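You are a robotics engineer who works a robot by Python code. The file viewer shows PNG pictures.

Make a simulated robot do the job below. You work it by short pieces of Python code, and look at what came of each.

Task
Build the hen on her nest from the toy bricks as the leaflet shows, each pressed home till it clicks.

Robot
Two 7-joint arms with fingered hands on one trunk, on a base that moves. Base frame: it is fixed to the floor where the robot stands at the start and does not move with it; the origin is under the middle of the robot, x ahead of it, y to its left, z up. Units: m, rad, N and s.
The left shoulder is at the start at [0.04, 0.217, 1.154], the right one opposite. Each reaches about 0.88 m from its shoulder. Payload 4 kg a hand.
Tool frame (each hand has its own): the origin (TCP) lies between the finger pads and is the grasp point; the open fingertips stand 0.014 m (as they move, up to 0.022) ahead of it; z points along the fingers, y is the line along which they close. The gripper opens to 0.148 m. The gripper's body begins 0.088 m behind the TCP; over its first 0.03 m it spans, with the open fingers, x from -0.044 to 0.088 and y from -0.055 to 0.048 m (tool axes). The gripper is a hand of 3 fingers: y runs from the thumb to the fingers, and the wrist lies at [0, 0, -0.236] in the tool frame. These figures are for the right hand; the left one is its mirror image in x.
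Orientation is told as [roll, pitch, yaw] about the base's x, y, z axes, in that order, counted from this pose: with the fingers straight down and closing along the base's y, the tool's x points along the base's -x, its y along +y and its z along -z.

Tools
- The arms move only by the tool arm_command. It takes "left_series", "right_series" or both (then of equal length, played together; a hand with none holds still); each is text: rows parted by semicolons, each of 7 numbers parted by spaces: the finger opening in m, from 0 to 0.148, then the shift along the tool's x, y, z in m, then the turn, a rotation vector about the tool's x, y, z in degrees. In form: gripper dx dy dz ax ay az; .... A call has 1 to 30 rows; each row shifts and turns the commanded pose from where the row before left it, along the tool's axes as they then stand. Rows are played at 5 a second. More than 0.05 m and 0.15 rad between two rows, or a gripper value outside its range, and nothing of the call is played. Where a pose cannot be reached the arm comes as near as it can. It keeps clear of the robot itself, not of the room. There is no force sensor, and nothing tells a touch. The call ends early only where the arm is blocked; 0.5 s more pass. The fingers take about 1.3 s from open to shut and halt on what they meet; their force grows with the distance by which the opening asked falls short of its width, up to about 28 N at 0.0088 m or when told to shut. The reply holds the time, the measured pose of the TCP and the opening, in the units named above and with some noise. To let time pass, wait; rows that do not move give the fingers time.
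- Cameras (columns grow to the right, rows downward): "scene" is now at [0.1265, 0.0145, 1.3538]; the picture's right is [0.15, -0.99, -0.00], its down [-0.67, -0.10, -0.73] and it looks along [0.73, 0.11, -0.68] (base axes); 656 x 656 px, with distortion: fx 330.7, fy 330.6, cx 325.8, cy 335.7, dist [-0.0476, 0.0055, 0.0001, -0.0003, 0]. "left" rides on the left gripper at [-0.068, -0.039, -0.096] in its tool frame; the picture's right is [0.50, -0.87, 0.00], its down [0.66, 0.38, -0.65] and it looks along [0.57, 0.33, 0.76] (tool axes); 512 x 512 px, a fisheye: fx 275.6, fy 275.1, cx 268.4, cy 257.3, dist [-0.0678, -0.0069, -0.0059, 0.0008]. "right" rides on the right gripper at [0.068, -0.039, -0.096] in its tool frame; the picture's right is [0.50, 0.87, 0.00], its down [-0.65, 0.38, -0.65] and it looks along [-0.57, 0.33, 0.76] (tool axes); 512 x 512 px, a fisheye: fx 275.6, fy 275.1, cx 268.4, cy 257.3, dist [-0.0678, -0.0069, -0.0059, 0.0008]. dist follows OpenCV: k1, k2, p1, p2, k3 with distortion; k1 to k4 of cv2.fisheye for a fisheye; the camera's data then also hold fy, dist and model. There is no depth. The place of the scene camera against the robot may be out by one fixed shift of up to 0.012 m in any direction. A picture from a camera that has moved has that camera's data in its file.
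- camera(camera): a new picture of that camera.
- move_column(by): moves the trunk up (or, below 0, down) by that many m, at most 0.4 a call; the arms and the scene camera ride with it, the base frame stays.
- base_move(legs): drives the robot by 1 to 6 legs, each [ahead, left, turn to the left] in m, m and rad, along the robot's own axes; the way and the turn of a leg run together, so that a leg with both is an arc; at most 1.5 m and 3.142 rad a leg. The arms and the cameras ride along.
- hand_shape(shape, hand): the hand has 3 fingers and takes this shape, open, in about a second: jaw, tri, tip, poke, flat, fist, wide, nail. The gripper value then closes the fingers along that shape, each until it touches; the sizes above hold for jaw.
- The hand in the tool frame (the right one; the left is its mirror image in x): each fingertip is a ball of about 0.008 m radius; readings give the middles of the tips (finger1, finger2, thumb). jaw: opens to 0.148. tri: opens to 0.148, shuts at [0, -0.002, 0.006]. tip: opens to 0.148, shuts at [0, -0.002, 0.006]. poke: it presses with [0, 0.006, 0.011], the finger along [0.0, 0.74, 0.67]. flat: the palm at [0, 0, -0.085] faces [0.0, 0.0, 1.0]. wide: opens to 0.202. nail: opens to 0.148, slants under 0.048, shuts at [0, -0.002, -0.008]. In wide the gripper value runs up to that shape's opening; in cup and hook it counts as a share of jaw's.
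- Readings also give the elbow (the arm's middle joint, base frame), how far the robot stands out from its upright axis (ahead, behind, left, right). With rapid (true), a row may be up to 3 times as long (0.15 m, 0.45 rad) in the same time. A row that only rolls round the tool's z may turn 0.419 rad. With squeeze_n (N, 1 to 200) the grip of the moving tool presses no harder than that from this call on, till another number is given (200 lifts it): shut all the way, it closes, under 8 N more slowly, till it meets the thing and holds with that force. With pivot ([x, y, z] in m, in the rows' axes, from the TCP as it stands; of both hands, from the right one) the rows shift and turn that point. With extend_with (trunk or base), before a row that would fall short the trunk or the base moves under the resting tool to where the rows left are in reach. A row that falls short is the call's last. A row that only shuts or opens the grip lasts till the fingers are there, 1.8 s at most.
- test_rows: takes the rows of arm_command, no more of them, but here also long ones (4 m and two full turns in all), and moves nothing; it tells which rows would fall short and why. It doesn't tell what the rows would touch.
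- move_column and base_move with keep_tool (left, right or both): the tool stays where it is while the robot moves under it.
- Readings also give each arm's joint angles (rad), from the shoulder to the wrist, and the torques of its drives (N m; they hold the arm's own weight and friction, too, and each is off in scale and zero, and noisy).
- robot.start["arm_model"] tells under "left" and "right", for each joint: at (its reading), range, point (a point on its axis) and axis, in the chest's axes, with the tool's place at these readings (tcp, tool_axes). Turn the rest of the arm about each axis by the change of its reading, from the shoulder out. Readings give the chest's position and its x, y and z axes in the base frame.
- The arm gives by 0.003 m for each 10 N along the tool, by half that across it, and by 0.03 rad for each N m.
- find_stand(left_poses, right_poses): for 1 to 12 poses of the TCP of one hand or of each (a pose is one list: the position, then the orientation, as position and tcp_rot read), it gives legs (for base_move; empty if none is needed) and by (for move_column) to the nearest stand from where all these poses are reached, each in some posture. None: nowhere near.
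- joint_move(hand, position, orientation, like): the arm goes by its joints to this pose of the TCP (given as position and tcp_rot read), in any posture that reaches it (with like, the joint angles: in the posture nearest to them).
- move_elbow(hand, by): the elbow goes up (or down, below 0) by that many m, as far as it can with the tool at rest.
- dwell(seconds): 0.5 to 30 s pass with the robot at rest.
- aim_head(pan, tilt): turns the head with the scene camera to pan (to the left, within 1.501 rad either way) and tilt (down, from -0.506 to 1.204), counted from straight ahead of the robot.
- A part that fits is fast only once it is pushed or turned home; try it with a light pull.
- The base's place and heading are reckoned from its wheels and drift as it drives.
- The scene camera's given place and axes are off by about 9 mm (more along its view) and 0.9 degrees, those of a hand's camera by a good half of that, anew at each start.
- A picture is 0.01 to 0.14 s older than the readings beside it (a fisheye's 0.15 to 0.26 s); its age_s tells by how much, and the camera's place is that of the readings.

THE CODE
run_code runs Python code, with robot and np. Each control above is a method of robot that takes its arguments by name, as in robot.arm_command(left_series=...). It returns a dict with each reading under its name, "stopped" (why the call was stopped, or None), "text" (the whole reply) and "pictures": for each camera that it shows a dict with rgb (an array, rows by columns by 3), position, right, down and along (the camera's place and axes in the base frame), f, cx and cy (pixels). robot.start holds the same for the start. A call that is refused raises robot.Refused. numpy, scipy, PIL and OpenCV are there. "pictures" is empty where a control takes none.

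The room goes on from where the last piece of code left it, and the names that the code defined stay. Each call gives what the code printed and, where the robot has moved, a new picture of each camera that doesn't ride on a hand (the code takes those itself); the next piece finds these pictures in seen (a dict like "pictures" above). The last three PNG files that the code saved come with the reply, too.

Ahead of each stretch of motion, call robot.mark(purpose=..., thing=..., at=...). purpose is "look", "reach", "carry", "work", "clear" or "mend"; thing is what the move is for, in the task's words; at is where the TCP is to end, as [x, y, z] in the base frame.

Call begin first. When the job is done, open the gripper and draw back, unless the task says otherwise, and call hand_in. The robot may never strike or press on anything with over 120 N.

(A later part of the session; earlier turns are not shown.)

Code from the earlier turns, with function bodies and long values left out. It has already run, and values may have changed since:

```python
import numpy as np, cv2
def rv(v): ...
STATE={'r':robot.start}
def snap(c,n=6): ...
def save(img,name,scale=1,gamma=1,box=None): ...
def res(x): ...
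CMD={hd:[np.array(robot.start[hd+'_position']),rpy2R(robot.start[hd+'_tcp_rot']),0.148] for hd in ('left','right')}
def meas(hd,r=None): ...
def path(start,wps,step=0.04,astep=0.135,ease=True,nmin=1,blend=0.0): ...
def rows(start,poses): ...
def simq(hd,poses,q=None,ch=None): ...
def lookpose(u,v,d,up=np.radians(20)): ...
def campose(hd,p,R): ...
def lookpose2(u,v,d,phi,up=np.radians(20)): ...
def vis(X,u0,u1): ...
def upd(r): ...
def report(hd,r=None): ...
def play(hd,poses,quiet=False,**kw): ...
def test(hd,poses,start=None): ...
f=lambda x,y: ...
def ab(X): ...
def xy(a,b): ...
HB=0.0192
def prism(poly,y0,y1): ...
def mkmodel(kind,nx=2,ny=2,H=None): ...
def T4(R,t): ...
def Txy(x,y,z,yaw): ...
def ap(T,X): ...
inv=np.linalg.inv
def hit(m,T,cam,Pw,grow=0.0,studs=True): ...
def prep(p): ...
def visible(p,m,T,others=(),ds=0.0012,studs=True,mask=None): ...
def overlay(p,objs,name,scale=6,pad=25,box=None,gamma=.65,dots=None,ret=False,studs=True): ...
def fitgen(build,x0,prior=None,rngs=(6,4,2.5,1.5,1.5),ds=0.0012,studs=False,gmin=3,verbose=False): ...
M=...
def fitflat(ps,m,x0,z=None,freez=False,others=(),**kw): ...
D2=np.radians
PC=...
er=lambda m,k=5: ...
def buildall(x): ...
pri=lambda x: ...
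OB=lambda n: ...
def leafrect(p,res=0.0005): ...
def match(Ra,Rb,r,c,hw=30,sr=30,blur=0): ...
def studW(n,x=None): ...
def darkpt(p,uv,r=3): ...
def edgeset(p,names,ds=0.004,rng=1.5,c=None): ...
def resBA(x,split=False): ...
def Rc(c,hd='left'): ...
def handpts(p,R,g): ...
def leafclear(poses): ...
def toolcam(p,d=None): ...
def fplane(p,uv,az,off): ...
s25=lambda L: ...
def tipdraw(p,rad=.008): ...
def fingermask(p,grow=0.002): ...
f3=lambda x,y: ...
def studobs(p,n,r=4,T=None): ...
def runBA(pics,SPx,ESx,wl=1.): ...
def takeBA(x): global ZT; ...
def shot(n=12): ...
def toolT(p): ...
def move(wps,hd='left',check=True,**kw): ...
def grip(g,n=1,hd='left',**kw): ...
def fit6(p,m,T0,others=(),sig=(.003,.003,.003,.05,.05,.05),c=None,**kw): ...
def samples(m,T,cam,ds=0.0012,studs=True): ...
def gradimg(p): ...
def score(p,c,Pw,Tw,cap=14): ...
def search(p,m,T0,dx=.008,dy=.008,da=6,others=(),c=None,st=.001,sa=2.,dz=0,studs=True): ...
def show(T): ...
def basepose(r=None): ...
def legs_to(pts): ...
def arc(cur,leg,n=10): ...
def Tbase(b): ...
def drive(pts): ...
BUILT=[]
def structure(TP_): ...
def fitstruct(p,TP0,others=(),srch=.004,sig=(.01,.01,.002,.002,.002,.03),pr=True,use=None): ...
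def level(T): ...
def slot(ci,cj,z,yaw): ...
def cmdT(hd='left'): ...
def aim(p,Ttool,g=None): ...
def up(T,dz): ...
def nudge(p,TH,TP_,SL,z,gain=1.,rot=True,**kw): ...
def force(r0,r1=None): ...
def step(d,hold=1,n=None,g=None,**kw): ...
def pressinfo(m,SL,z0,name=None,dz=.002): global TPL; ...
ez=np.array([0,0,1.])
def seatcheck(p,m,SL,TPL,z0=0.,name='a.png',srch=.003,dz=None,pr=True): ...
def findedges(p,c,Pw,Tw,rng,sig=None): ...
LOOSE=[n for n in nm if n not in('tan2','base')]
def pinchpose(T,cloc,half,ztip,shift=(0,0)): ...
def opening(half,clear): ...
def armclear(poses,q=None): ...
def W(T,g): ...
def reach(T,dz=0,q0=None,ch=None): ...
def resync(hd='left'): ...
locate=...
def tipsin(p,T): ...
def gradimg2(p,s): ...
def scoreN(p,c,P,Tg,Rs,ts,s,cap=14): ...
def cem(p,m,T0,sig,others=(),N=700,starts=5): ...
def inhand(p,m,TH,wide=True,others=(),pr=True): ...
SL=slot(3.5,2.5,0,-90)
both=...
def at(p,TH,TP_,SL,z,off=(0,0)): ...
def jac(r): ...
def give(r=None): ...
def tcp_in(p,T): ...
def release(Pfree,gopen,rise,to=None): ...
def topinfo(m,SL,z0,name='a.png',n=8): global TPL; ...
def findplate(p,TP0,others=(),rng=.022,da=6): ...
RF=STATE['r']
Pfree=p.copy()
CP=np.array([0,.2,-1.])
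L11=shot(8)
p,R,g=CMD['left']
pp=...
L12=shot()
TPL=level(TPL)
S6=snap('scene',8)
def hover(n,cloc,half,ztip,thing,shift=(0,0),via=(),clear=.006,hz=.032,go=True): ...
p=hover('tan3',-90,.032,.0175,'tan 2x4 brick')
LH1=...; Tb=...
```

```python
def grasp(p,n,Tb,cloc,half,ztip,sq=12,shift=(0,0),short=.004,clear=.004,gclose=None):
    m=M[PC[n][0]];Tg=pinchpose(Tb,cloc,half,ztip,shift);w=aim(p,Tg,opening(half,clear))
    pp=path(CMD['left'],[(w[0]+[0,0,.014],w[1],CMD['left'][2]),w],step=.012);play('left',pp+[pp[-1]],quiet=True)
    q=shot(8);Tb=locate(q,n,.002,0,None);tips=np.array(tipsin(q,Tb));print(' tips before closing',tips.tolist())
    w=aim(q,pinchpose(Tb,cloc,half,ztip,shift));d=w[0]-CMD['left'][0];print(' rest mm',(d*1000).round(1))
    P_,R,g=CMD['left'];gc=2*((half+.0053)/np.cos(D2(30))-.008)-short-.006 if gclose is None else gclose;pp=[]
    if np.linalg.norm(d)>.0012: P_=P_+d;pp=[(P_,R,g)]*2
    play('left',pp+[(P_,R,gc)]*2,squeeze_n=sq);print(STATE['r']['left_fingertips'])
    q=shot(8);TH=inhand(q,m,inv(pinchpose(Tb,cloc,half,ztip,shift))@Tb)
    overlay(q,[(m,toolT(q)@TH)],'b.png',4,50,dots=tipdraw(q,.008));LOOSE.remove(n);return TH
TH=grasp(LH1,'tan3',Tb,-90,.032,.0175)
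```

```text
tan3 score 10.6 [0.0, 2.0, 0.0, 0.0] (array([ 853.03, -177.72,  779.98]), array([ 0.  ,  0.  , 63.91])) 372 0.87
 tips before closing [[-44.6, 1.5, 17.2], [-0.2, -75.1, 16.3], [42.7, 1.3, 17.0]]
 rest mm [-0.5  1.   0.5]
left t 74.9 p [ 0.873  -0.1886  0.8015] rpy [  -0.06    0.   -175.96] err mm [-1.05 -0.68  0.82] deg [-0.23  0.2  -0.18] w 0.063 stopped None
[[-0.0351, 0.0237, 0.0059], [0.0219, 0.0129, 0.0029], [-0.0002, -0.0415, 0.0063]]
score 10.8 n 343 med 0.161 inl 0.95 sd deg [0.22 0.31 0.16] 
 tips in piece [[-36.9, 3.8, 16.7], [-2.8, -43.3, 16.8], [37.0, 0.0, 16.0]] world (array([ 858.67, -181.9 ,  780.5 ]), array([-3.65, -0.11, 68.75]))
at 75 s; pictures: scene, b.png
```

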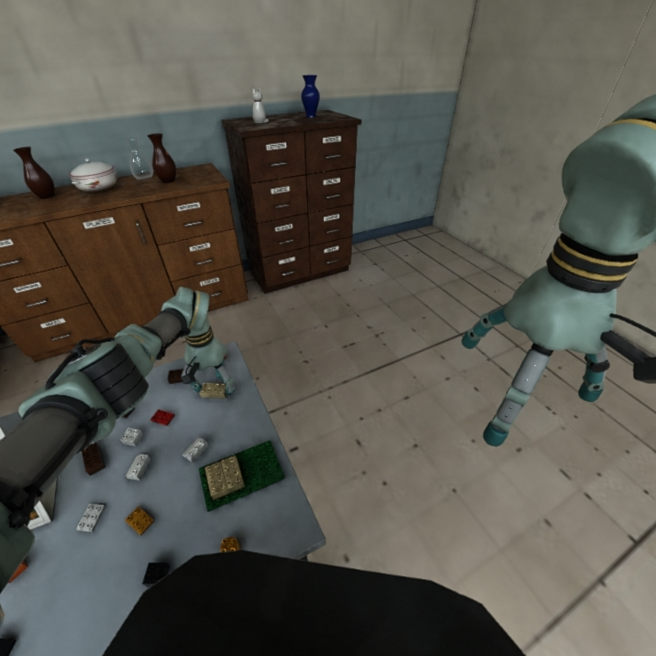

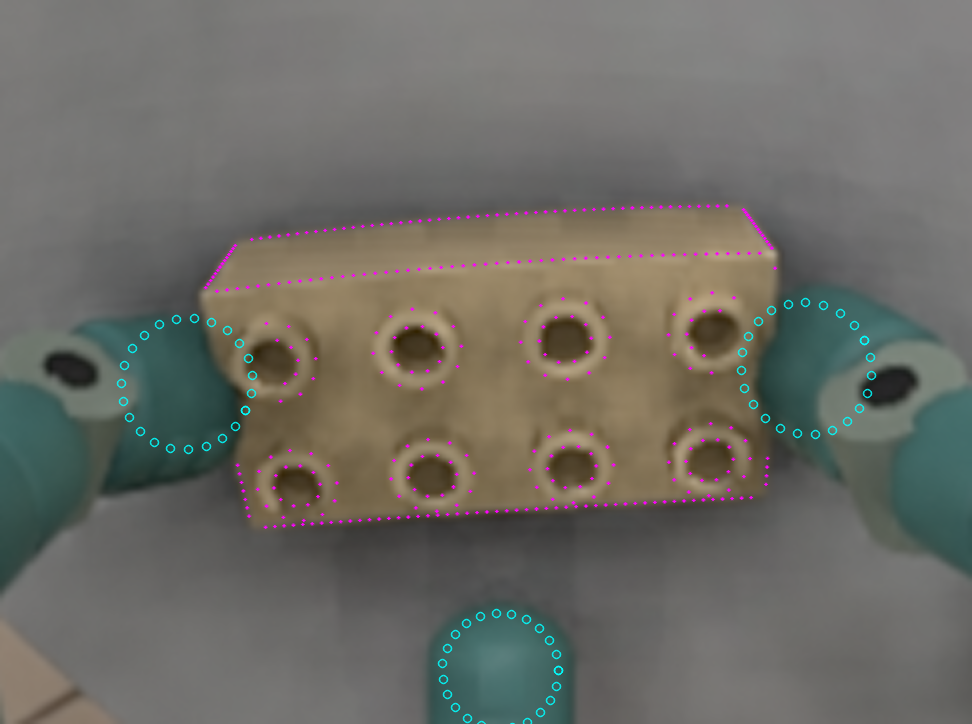

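```python
def carry(m,TH,SL,off,thing,hz=.030,lift=.035,via=(),top=0.):
    global TPL
    Tt=TPL@SL@Txy(off[0],off[1],hz,0)@inv(TH);p,R,g=CMD['left'];d=p-Tt[:3,3];d[2]=0;d=d/np.linalg.norm(d)*.03
    pp=path(CMD['left'],[(p+[0,0,lift],R,g)]+list(via)+[(Tt[:3,3]+d+[0,0,.012+top],Tt[:3,:3],g),W(Tt,g)],blend=.8);pp+=[pp[-1]]*2
    t=test('left',pp[:30]);print(len(pp),t,'leaflet',leafclear(pp).min().round(3),armclear(pp))
    if 'every row' not in t: raise RuntimeError('reach')
    robot.mark(purpose='carry',thing=thing,at=list(map(float,(TPL@SL@inv(TH))[:3,3])))
    play('left',pp);print(STATE['r']['left_joint angles'],STATE['r']['left_fingertips'])
    q=shot();TH,TPL,rel=both(q,m,TH,SL,TPL,True,.005);return q,TH,rel
def lower(q,m,TH,SL,rel,off,z=.007,wide=False):
    global TPL
    pp=[]
    if np.linalg.norm(off)>0: pp=path(CMD['left'],[at(q,TH,TPL,SL,rel[2,3]-.003,np.array(off)*1.4)],astep=.08,step=.006,ease=False)
    pp+=path(pp[-1] if pp else CMD['left'],[at(q,TH,TPL,SL,z,off)],step=.008,astep=.05,ease=False);pp+=[pp[-1]]*2
    play('left',pp);q=shot();TH,TPL,rel=both(q,m,TH,SL,TPL,wide);return q,TH,rel
def fine(q,m,TH,SL,z=.0045,off=(0,0)):
    global TPL
    pp=path(CMD['left'],[at(q,TH,TPL,SL,z,off)],step=.004,ease=False);pp+=[pp[-1]]*2
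    play('left',pp);q=shot();TH,TPL,rel=both(q,m,TH,SL,TPL);return q,TH,rel
m=M['b24'];SL=slot(5.5,2.5,0,90)
q,TH,rel=carry(m,TH,SL,(0,-.005),'tan 2x4 brick')
```

```text
14 every row is in reach leaflet 0.284 (np.float64(0.169), array([ 1.08,  0.65, -1.46,  1.81, -2.58,  1.86,  1.59]), np.float64(0.0002))
left t 79.1 p [ 0.6252 -0.2492  0.8359] rpy [ -1.03  -3.09 120.89] err mm [ 0.91  2.38 -1.38] deg [-0.36  0.27 -0.38] w 0.063 stopped None
[1.08, 0.67, -1.47, 1.84, -2.569, 1.848, 1.602] [[-0.0374, 0.022, 0.0056], [0.0219, 0.0129, 0.0029], [-0.0002, -0.0415, 0.0063]]
score 12.1 n 317 med 0.179 inl 0.94 sd deg [0.23 0.33 0.17] 
 tips in piece [[-37.2, 1.6, 17.7], [-0.1, -45.6, 20.0], [36.4, 0.4, 16.3]] world (array([ 625.44, -227.67,  816.11]), array([3.09, 0.02, 1.61]))
plate (array([ 621.54, -212.4 ,  786.05]), array([  0.02,   0.03, -84.07])) n 1157 med 0.139 inl 0.87
piece in its slot: mm, deg (array([ 2.31,  0.43, 30.06]), array([ 3.05,  0.04, -4.32]))
at 79 s; pictures: scene, a.png
```

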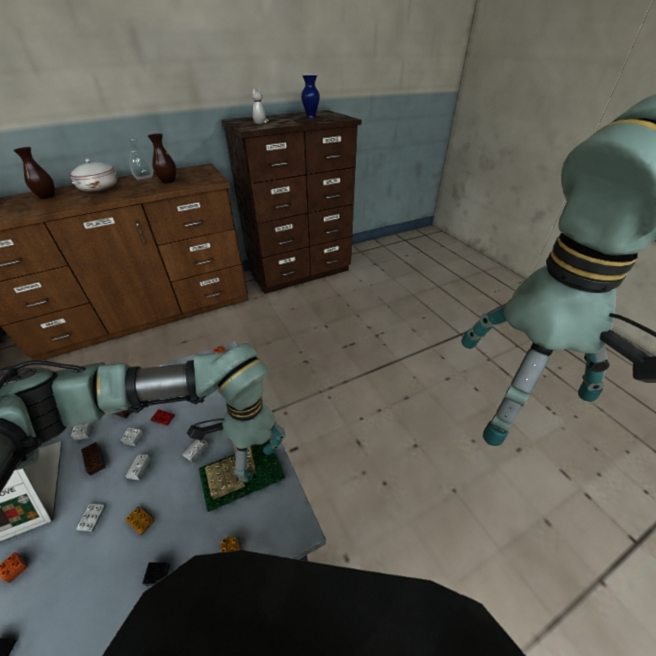

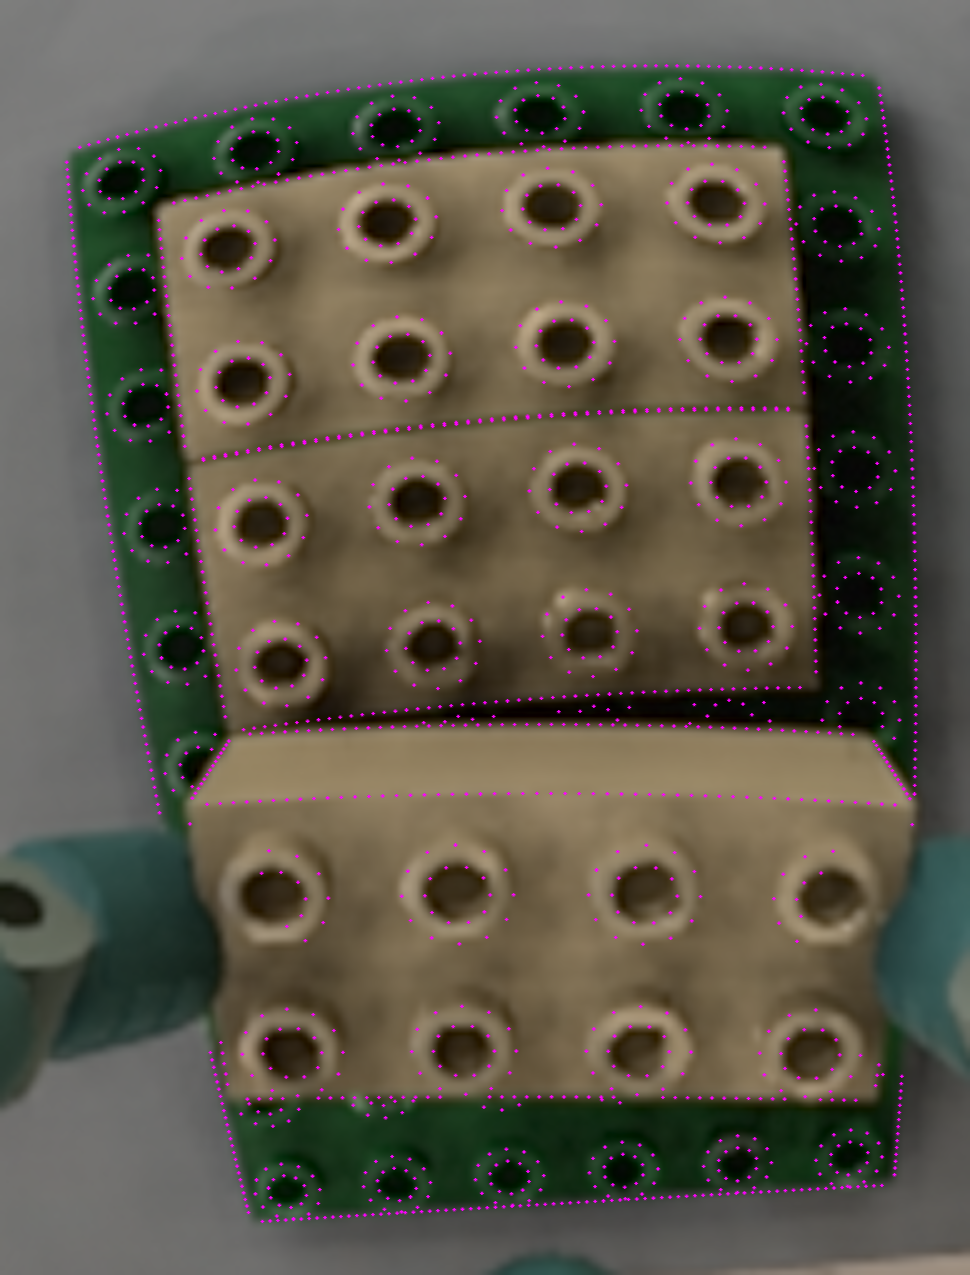

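```python
q,TH,rel=lower(q,m,TH,SL,rel,(0,-.002))
if abs(rel[:2,3]).max()<.005 and rel[2,3]>.004:
    q,TH,rel=fine(q,m,TH,SL,off=(0,-.0002))
```

```text
left t 80.6 p [ 0.6237 -0.2505  0.8184] rpy [  0.29  -0.29 125.42] err mm [-0.02  2.38  3.05] deg [-0.36  0.02 -0.14] w 0.063 stopped None
score 11.9 n 277 med 0.163 inl 0.97 sd deg [0.27 0.33 0.19] 
 tips in piece [[-37.2, 1.0, 17.2], [0.0, -46.1, 18.8], [36.4, -0.0, 15.9]] world (array([ 620.84, -230.76,  795.54]), array([-0.83, -0.14,  5.87]))
plate (array([ 619.28, -211.81,  784.6 ]), array([  0.04,  -0.01, -84.08])) n 1187 med 0.143 inl 0.89
piece in its slot: mm, deg (array([-0.4 , -3.02, 10.93]), array([-0.82, -0.1 , -0.05]))
left t 81.5 p [ 0.6228 -0.2504  0.8126] rpy [  0.06  -1.09 125.42] err mm [-1.14 -0.05  3.99] deg [-0.38  0.08 -0.19] w 0.063 stopped None
score 12.0 n 255 med 0.116 inl 0.96 sd deg [0.31 0.39 0.22] 
 tips in piece [[-37.1, 1.1, 17.0], [0.0, -46.0, 19.9], [36.5, 0.0, 15.7]] world (array([ 621.91, -229.49,  790.01]), array([1.54, 0.15, 5.91]))
plate (array([ 620.44, -212.75,  785.95]), array([  0.03,   0.01, -84.03])) n 1189 med 0.144 inl 0.88
piece in its slot: mm, deg (array([-0.28, -0.8 ,  4.07]), array([ 1.53,  0.18, -0.06]))
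at 82 s; pictures: scene, a.png
```

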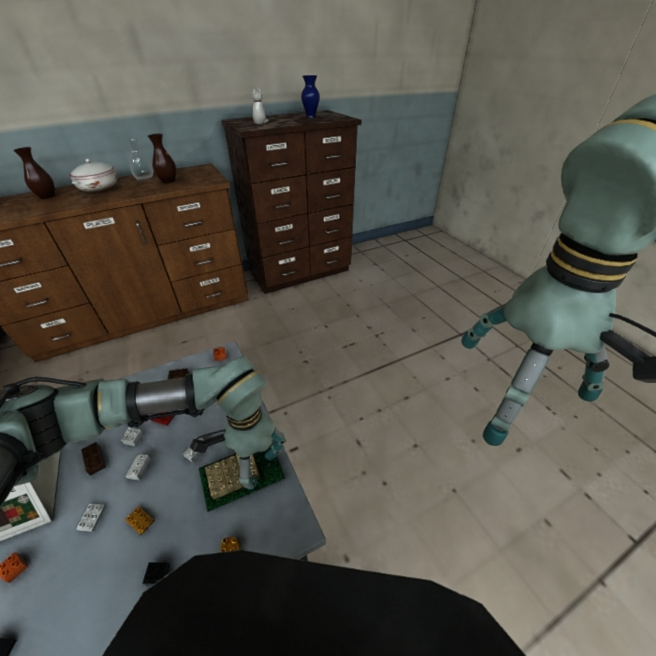

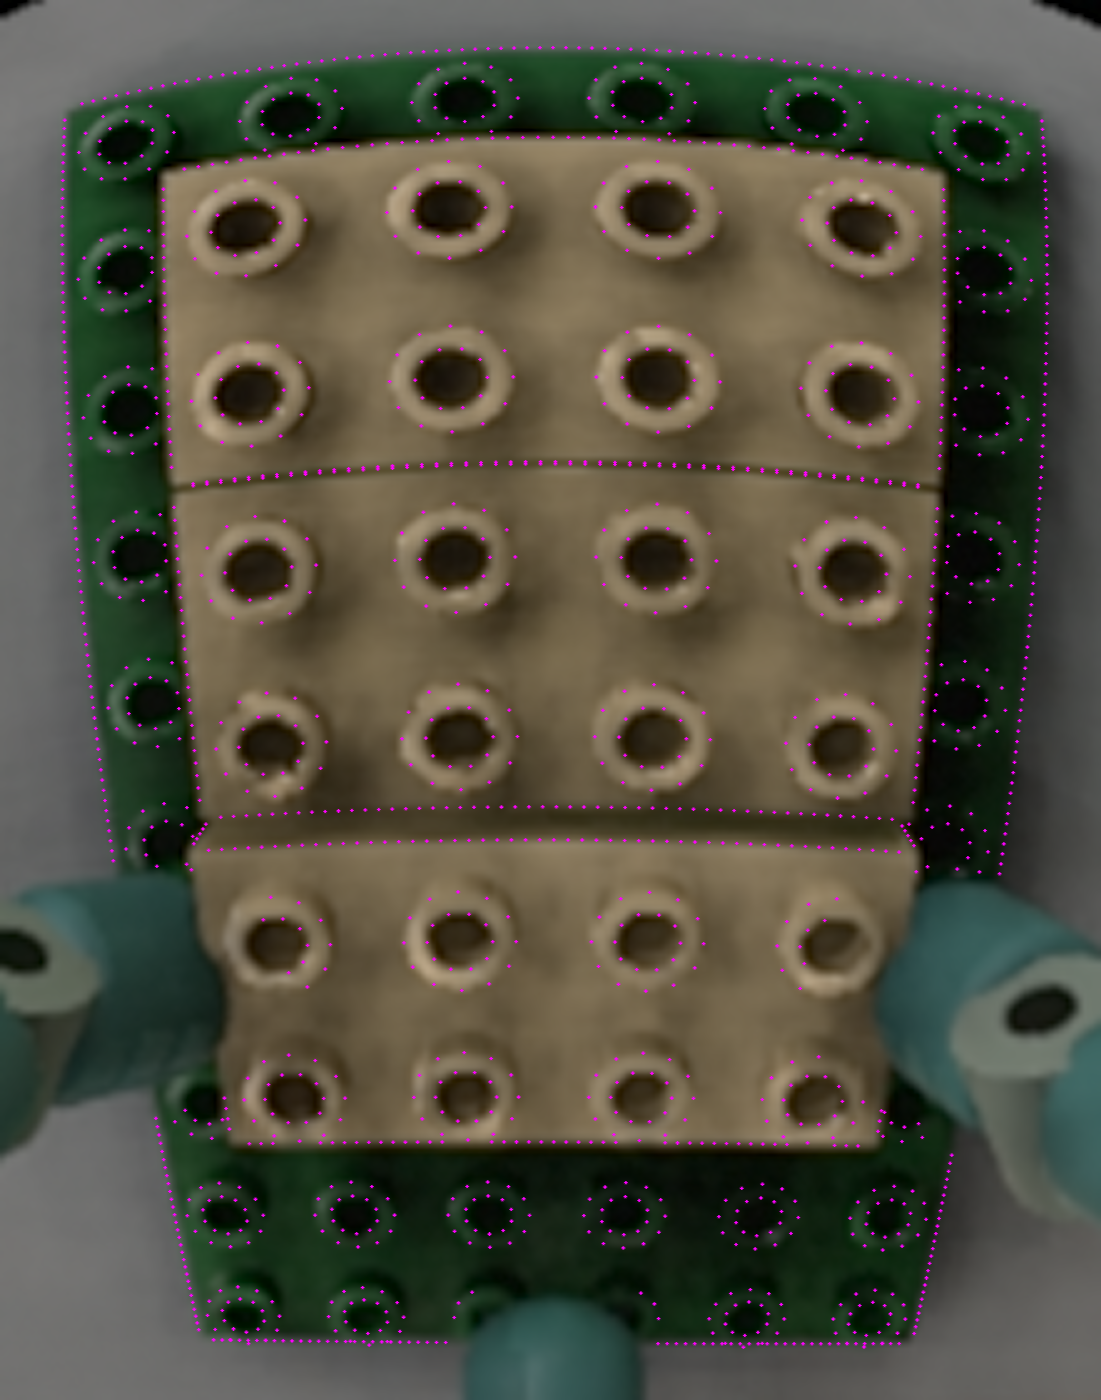

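```python
def setdown(q,m,TH,SL,rel,over=.0045,z0=.0032,extra=(0,0),name='a.png'):
    global TPL,RF,PFREE
    RF=STATE['r'];p,R,g=CMD['left'];d0=(TPL@SL)[:3,:2]@(np.array(extra)-rel[:2,3]);PFREE=p+d0-ez*max(rel[2,3]-z0,0)
    n=max(1,int(np.ceil(over/.004)));pp=[(p+d0-ez*max(rel[2,3]-z0,0)*.5,R,g)]+[(PFREE+CP*over*(i+1)/n,R,g) for i in range(n)];pp+=[pp[-1]]
    play('left',pp);print('F',force(RF).round(1),STATE['r']['left_fingertips'])
    q=shot(8);TH,TPL,rel=both(q,m,TH,SL,TPL,name=name);return q,TH,rel
CP=np.array([0,.15,-1.])
robot.mark(purpose='work',thing='tan 2x4 brick',at=list(map(float,meas('left')[0]-[0,0,.001])))
q,TH,rel=setdown(q,m,TH,SL,rel)
```

```text
left t 82.4 p [ 0.6255 -0.2493  0.8098] rpy [ -0.06  -1.09 125.48] err mm [ 1.36 -0.44  6.56] deg [-0.31 -0.02 -0.14] w 0.0635 stopped None
F [-1.1  2.6 12.3] [[-0.0374, 0.022, 0.0056], [0.0219, 0.0129, 0.0029], [-0.0002, -0.0414, 0.0061]]
score 12.6 n 245 med 0.109 inl 0.98 sd deg [0.37 0.37 0.21] 
 tips in piece [[-36.8, 0.9, 15.7], [0.5, -46.2, 17.7], [36.7, -0.1, 14.8]] world (array([ 622.31, -228.52,  788.31]), array([0.35, 0.19, 5.78]))
plate (array([ 620.76, -212.65,  784.8 ]), array([  0.03,   0.04, -84.27])) n 1187 med 0.15 inl 0.88
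piece in its slot: mm, deg (array([-0.04,  0.05,  3.51]), array([0.32, 0.22, 0.05]))
at 82 s; pictures: scene, a.png
```

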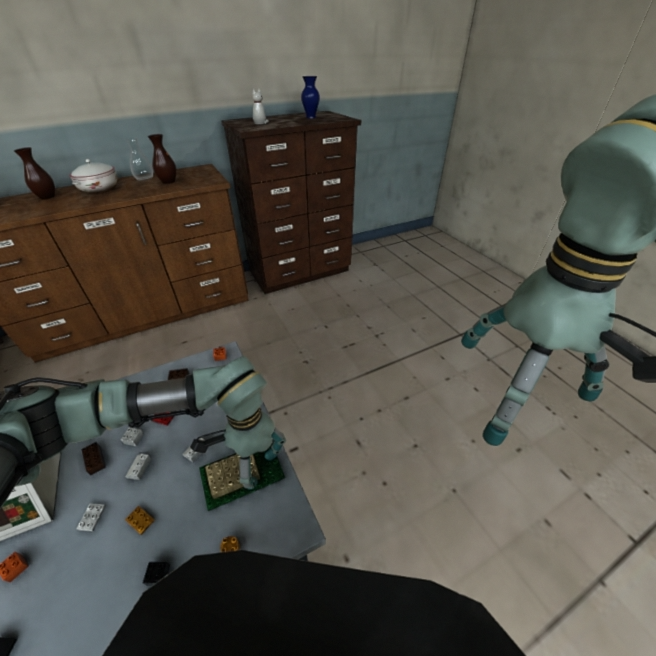

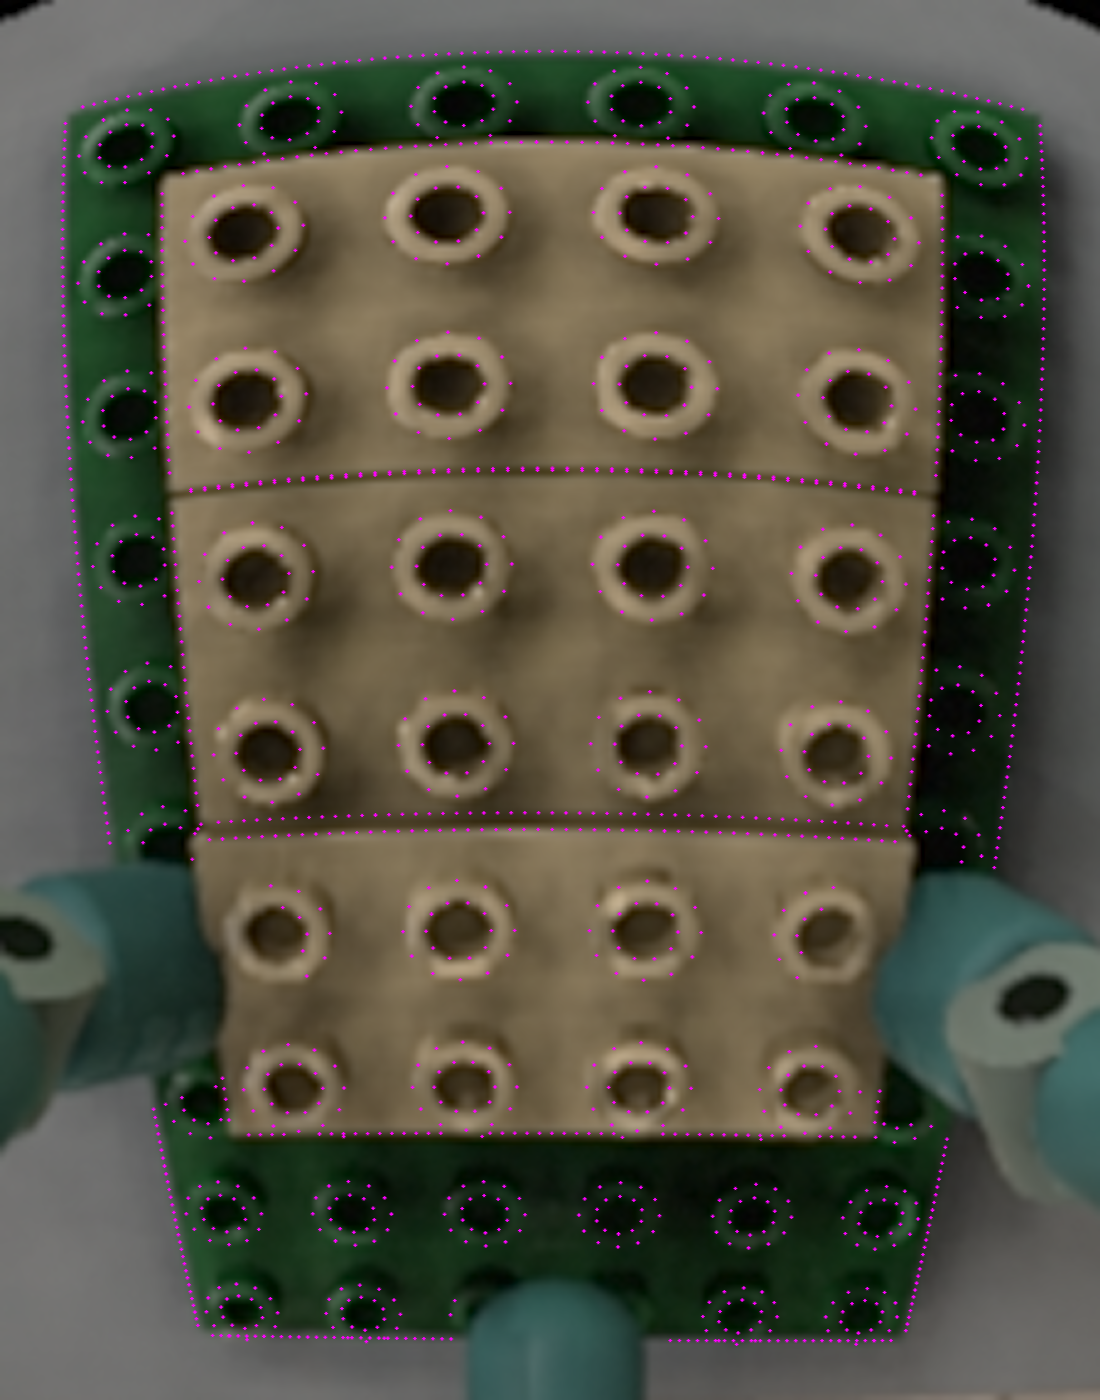

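```python
def overtop(q,m,SL,gopen,spot=(0,0),rise=None,zt=None,cturn=0.):
    "let go, rise over the piece and shut the fingers above it"
    global RF,TPL
    p,R,g=CMD['left'];Tw=TPL@SL;Tp=toolT(q);Rt=Tp[:3,:3];c=np.arctan2(*(Rt@np.array([np.cos(D2(30)),np.sin(D2(30)),0]))[[1,0]])
    yaw=np.arctan2(Tw[1,0],Tw[0,0]);c=yaw+np.round((c-yaw)/(np.pi/2))*np.pi/2+cturn
    zt=m['H']+.0032+.0041+.0093+.006+.005 if zt is None else zt
    top=PFREE+ap(Tw,[spot[0],spot[1],zt])-Tp[:3,3];Rn=Rc(c)@Rt.T@R if False else Rc(c)
    P0=PFREE-ez*.001;h_=top[2]-P0[2]
    pp=[(P0,R,g),(P0,R,(g+gopen)/2),(P0,R,gopen),(P0+ez*.007,R,gopen),(P0+ez*(h_*.75),R,gopen),((P0+top)/2+ez*(h_/2+.001),Rn,gopen*.7),(top,Rn,gopen*.35),(top,Rn,0.),(top,Rn,0.)]
    play('left',pp,squeeze_n=15);RF=STATE['r']
    q=shot(8);TPL=level(fitstruct(q,TPL,[(m,up(Tw,.003))],.005));print('tips in slot',tipsin(q,TPL@SL))
    overlay(q,structure(TPL)+[(m,up(TPL@SL,.0032))],'a.png',4,12);return q
def toppress(q,m,SL,F,spot=(0,0),home=None):
    global TPL,PFREE
    tips=np.array(tipsin(q,TPL@SL))/1000;ctr=tips.mean(0);home=m['H']+.0041+.009 if home is None else home
    p,R,g=CMD['left'];d0=(TPL@SL)[:3,:2]@(np.array(spot)-ctr[:2]);PFREE=p+d0-ez*(ctr[2]-home-.0032);over=F*.00042+.0032
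    n=int(np.ceil(over/.005));pp=[(p+d0-ez*.001,R,g)]*(2 if np.linalg.norm(d0)>.001 else 0)+[(PFREE,R,g)]+[(PFREE+CP*over*(i+1)/n,R,g) for i in range(n)];pp+=[pp[-1]]*2
    play('left',pp);q=shot(8);TPL=level(fitstruct(q,TPL,[(m,TPL@SL)],.004));print('F',force(RF).round(1),'tips in slot',tipsin(q,TPL@SL))
    overlay(q,structure(TPL)+[(m,TPL@SL)],'a.png',4,12);return q
def rise(m,SL,thing,gopen=.07,h_=.04,name='a.png',n=12):
    global TPL
    p,R,g=CMD['left'];robot.mark(purpose='clear',thing=thing,at=list(map(float,meas('left')[0]+[0,0,h_])))
    k=max(1,int(np.ceil(np.linalg.norm(PFREE-p)/.008)))
    pp=[(p+(PFREE-p)*(i+1)/k,R,g) for i in range(k)]+[(PFREE+ez*.010,R,g),(PFREE+ez*(h_*.7),R,gopen*.5),(PFREE+ez*h_,R,gopen*.9),(PFREE+ez*h_,R,gopen)]
    play('left',pp);q=shot(n);TP_,rel=seatcheck(q,m,SL,TPL,0.,name=name,srch=.004);TPL=level(TP_);return q,rel
q=overtop(q,m,SL,opening(.032,.003),(0,.002))
```

```text
left t 87.2 p [ 0.6202 -0.2267  0.8326] rpy [  0.06   0.11 125.48] err mm [-0.73  0.15  2.29] deg [-0.13 -0.02 -0.25] w 0.0 stopped None
plate (array([ 620.25, -212.54,  786.68]), array([  0.03,   0.  , -84.2 ])) n 1049 med 0.157 inl 0.91
tips in slot [[-6.9, 4.1, 39.5], [-1.2, -5.8, 40.3], [3.6, 4.0, 39.6]]
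at 87 s; pictures: scene, a.png
```

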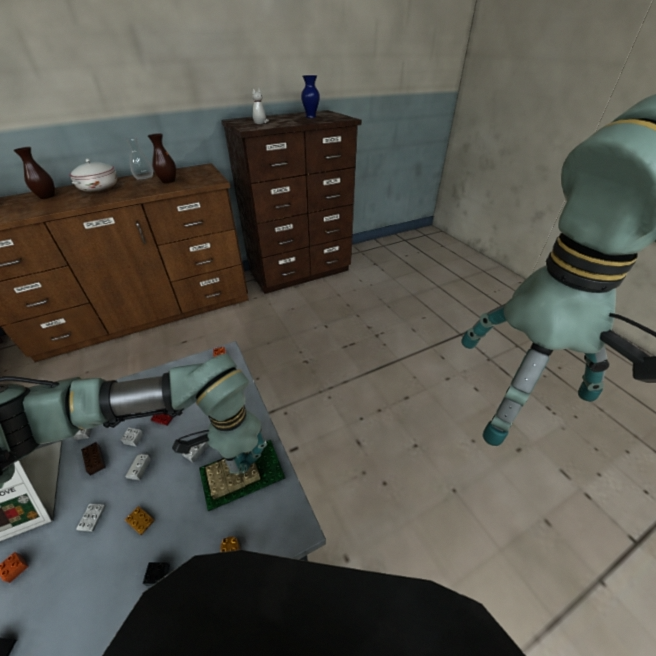

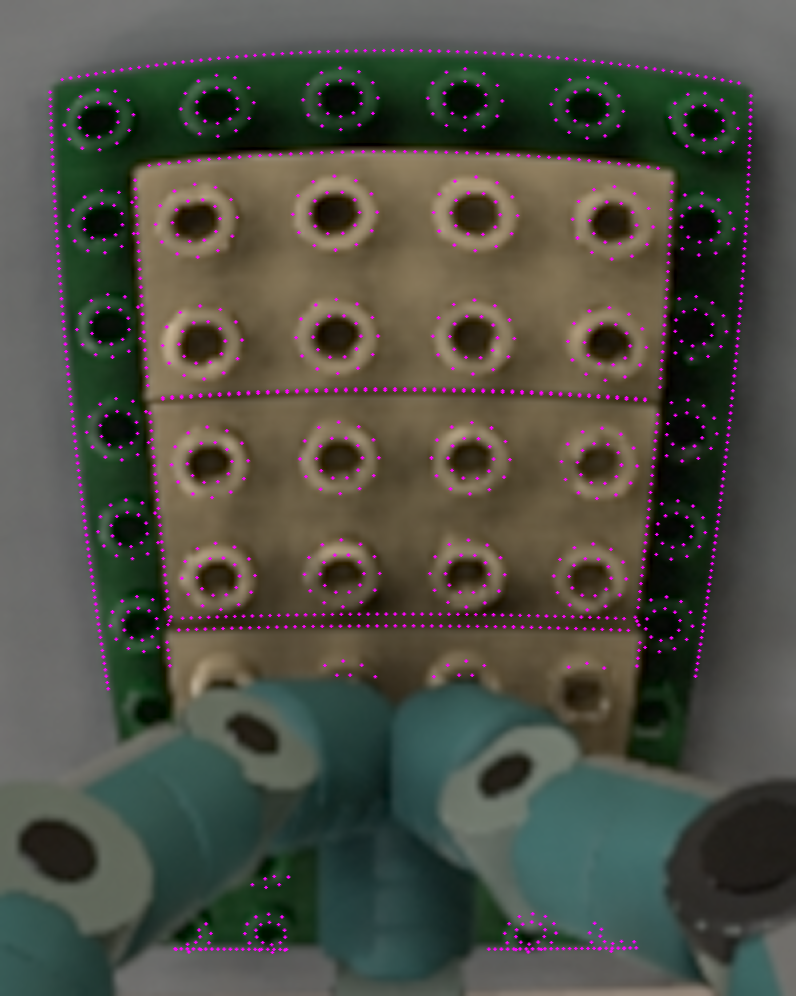

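```python
q=toppress(q,m,SL,48,(0,.002))
save(q['rgb'],'b.png',5,.65,(150,100,400,330))
```

```text
left t 89.7 p [ 0.6234 -0.2256  0.8249] rpy [ -0.29   0.69 125.65] err mm [ 1.1  -3.63 22.25] deg [-0.39 -0.63 -0.08] w 0.0 stopped None
plate (array([ 620.14, -213.18,  785.69]), array([  0.05,  -0.06, -84.19])) n 1094 med 0.188 inl 0.85
F [-1.7  7.6 50.1] tips in slot [[-3.8, 4.5, 32.4], [2.1, -3.2, 31.9], [5.4, 5.5, 33.1]]
at 90 s; pictures: scene, a.png, b.png
```

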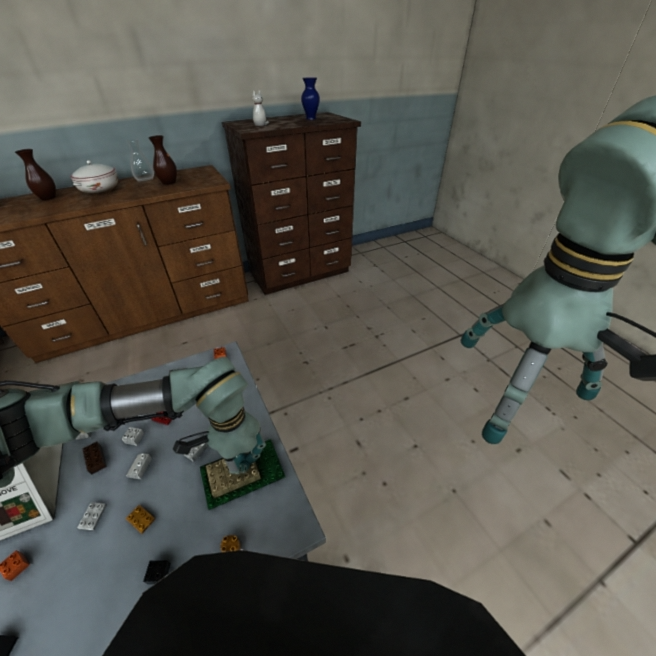

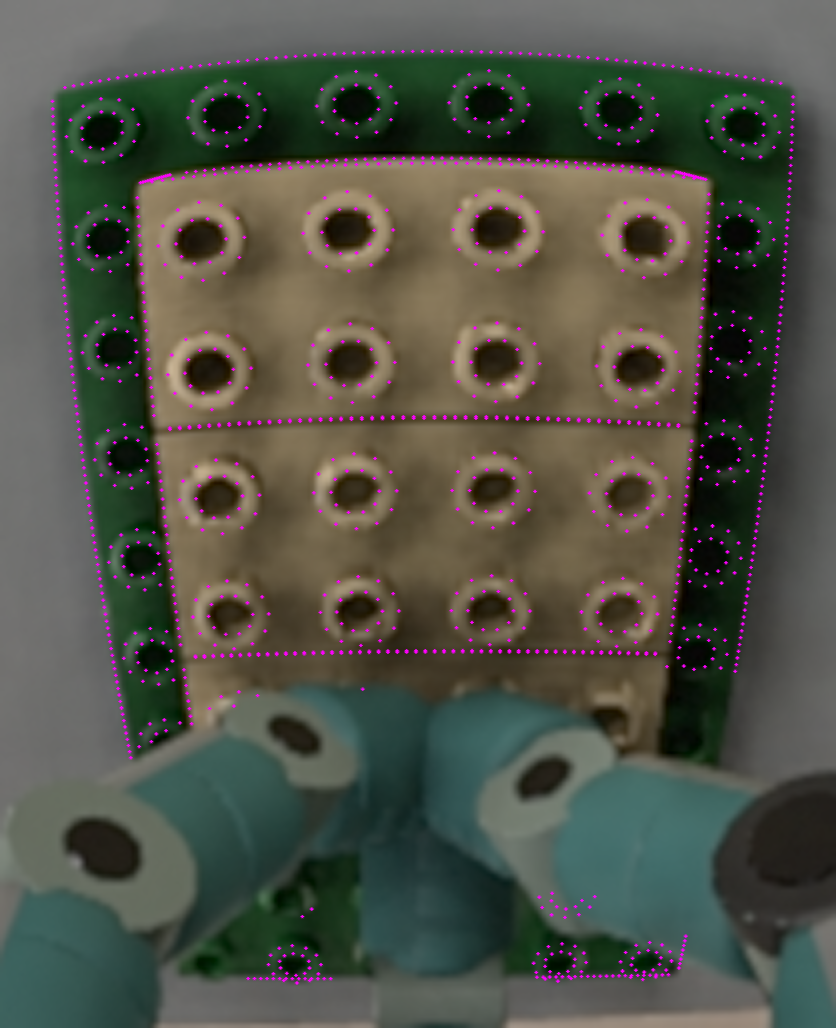

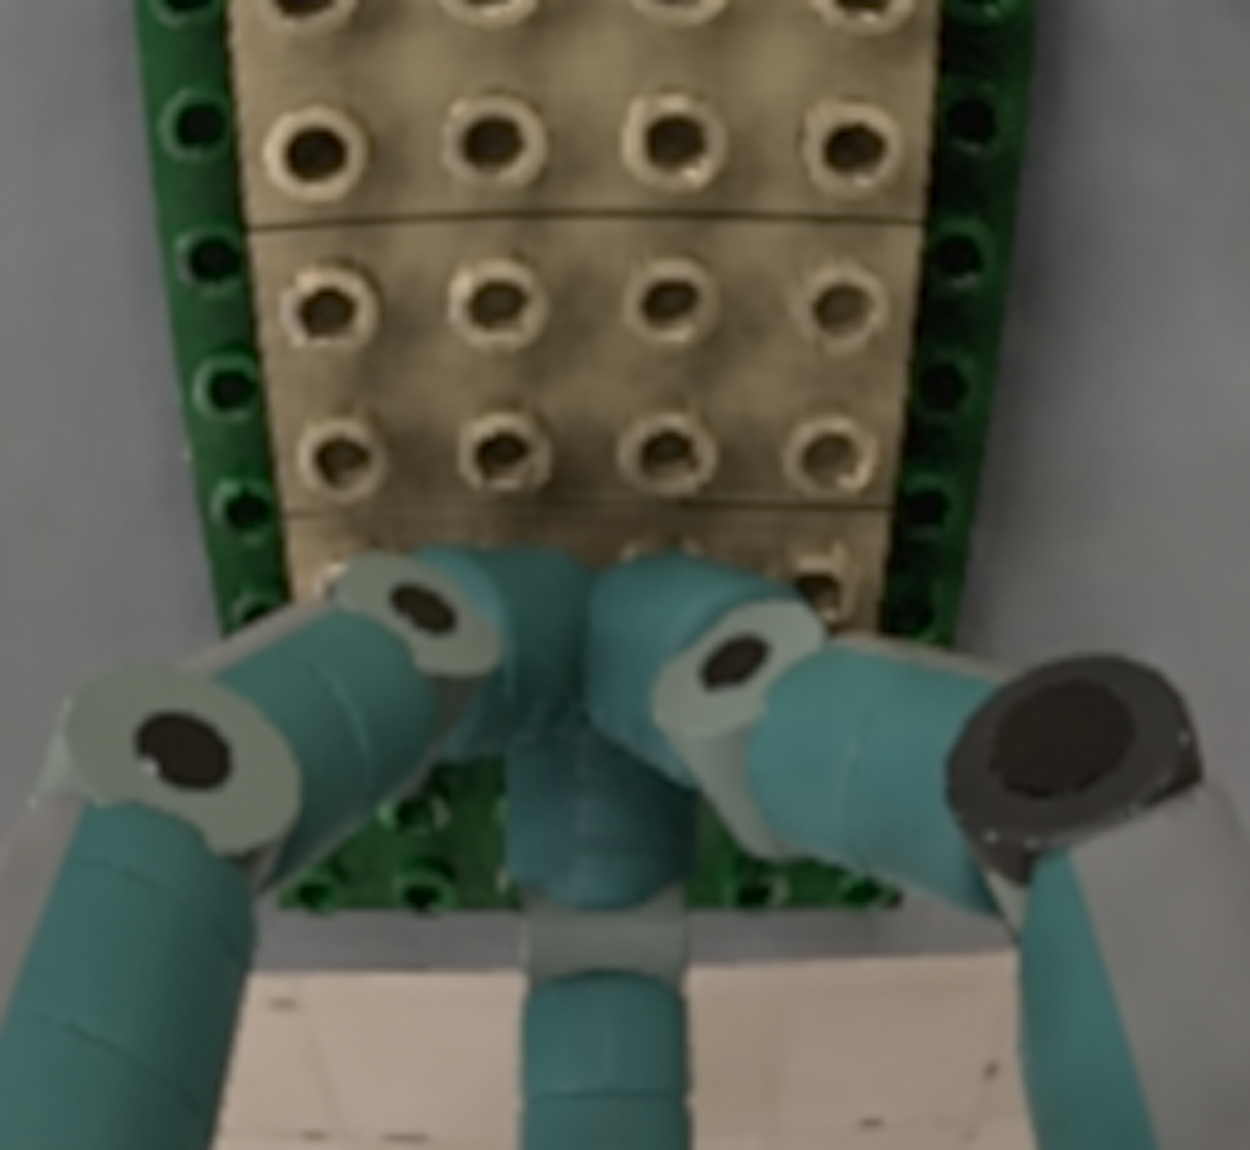

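```python
q,rel=rise(m,SL,'tan 2x4 brick',.072)
BUILT.append(('tanC',m,SL))
for dz in (0,-.05,-.1):
    print(dz,reach(pinchpose(OB('br23b')[1],90,.024,.0175),dz),reach(pinchpose(OB('br23a')[1],180,.016,.0175),dz),reach(pinchpose(TPL@slot(2,2.5,HB,180),90,.024,.05),dz))
Tg=pinchpose(OB('br23b')[1],90,.024,.0175);print(test('left',[W(up(Tg,.03),.07),W(Tg,.07)]))
```

```text
left t 91.9 p [ 0.6204 -0.2244  0.8676] rpy [  0.06   0.17 125.54] err mm [-1.9   1.07  1.59] deg [-0.17 -0.05 -0.19] w 0.0708 stopped None
plate (array([ 620.47, -213.04,  786.18]), array([  0.02,  -0.01, -84.29])) n 1429 med 0.134 inl 0.89
score 10.1 n 318 inl 0.97 in slot: mm, deg (array([ 0.08, -0.01,  0.09]), array([ 0.45, -0.41,  0.08])) bottom z -0.3..0.4
0 (array([ 1.22,  0.41, -1.88,  0.05, -1.52,  1.41, -1.48]), np.float64(0.0251)) (array([ 1.1 ,  0.88, -1.44,  0.71, -1.99,  1.41, -0.24]), np.float64(0.0001)) (array([ 1.26,  0.91, -1.74,  2.11, -2.42,  1.58,  0.32]), np.float64(0.0))
-0.05 (array([ 1.31,  0.45, -1.84,  0.12, -1.64,  1.52, -1.48]), np.float64(0.0133)) (array([ 1.19,  0.96, -1.46,  0.88, -2.05,  1.51, -0.19]), np.float64(0.0)) (array([ 1.36,  0.93, -1.7 ,  2.18, -2.35,  1.68,  0.29]), np.float64(0.0))
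-0.1 (array([ 1.38,  0.49, -1.65,  0.19, -1.93,  1.64, -1.48]), np.float64(0.0024)) (array([ 1.29,  1.02, -1.49,  0.98, -2.09,  1.63, -0.19]), np.float64(0.0)) (array([ 1.46,  0.95, -1.65,  2.22, -2.27,  1.78,  0.26]), np.float64(0.0001))
left hand would fall short: row 1, 2 (row 1: the arm is stretched; short by 0.019 m and 0.105 rad; the last pose is in reach with the trunk moved by -0.1 m; with extend_with the robot looks for a place from which the rows are in reach)
at 92 s; pictures: scene, a.png
```

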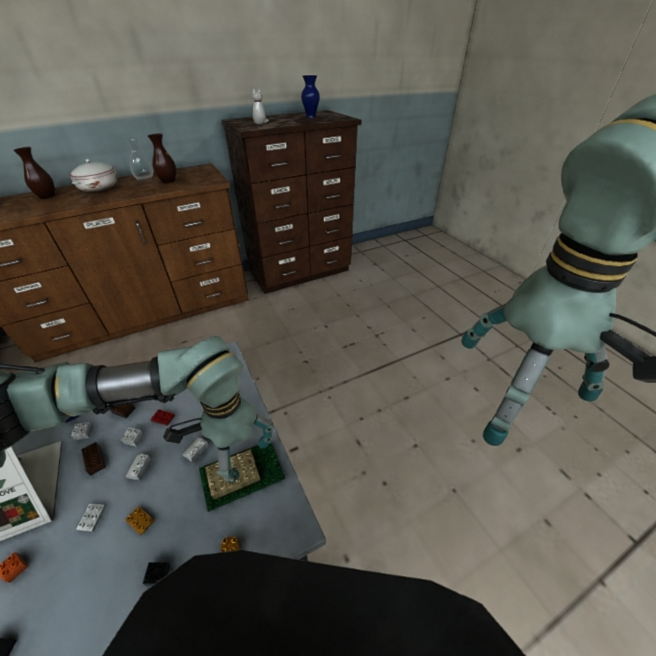

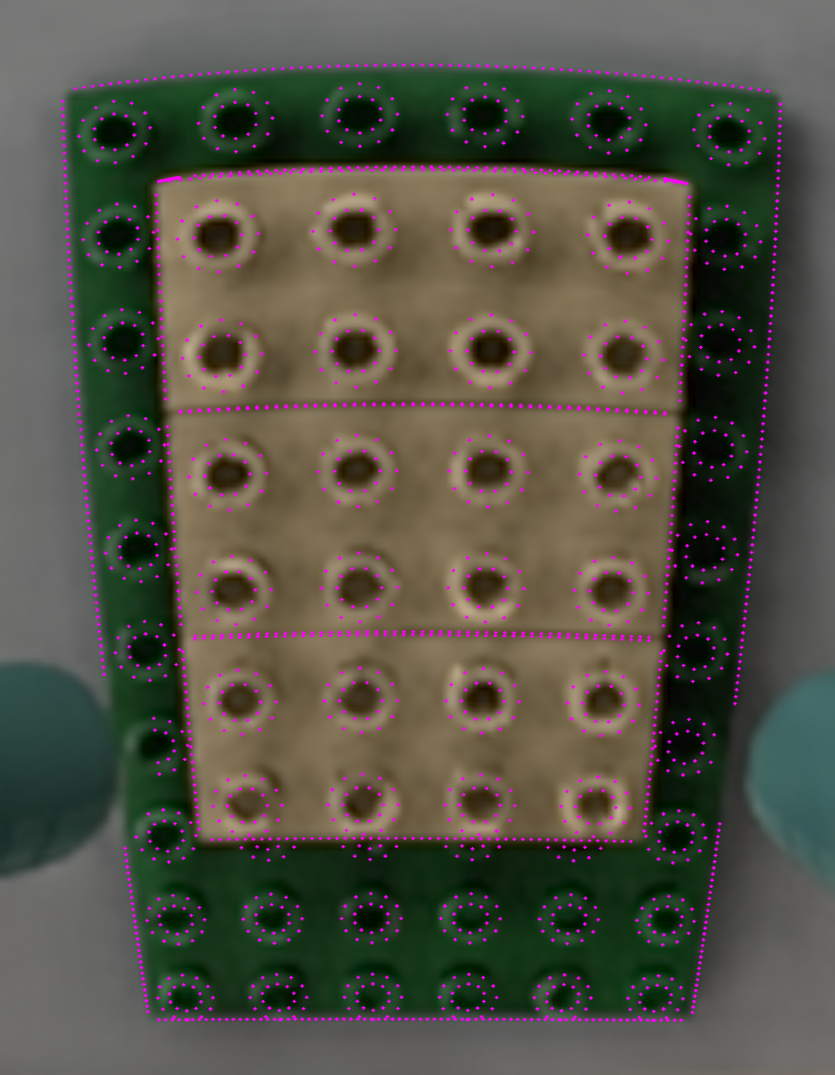

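```python
def drive(pts,keep=None):
    b0=basepose();kw={'keep_tool':keep} if keep else {}
    r=upd(robot.base_move(legs=legs_to(pts),**kw));b1=basepose()
    for hd in CMD: resync(hd)
    print('base',b1,'ab',ab(b1[:2]),np.degrees(b1[2]).round(1),r['stopped'],r['left_joint angles']);report('left');return r
robot.mark(purpose='reach',thing='brown 2x3 brick',at=list(map(float,Tg[:3,3])))
r=drive([np.r_[xy(-.28,.145),D2(8.26-52)]],'left')
r=upd(robot.aim_head(pan=0.72,tilt=0.85))
S7=snap('scene',8);overlay(S7,[OB(n) for n in LOOSE]+structure(TPL),'a.png',4,studs=False)
p=hover('br23b',90,.024,.0175,'brown 2x3 brick',go=False)
```

```text
base [ 0.1462 -0.2306 -0.768 ] ab [[-0.2818  0.1454]] -44.0 None [0.855, 1.208, -1.271, 2.222, -2.512, 1.696, 1.873]
left t 94.8 p [ 0.6214 -0.2297  0.8684] rpy [  0.29   0.29 124.85] err mm [0. 0. 0.] deg [0. 0. 0.] w 0.0708 stopped None
17 every row is in reach leaflet 0.224 (np.float64(0.151), array([ 1.08,  1.1 , -1.41,  0.78, -1.93,  1.44, -1.15]), np.float64(0.0001))
at 96 s; pictures: scene, a.png
```

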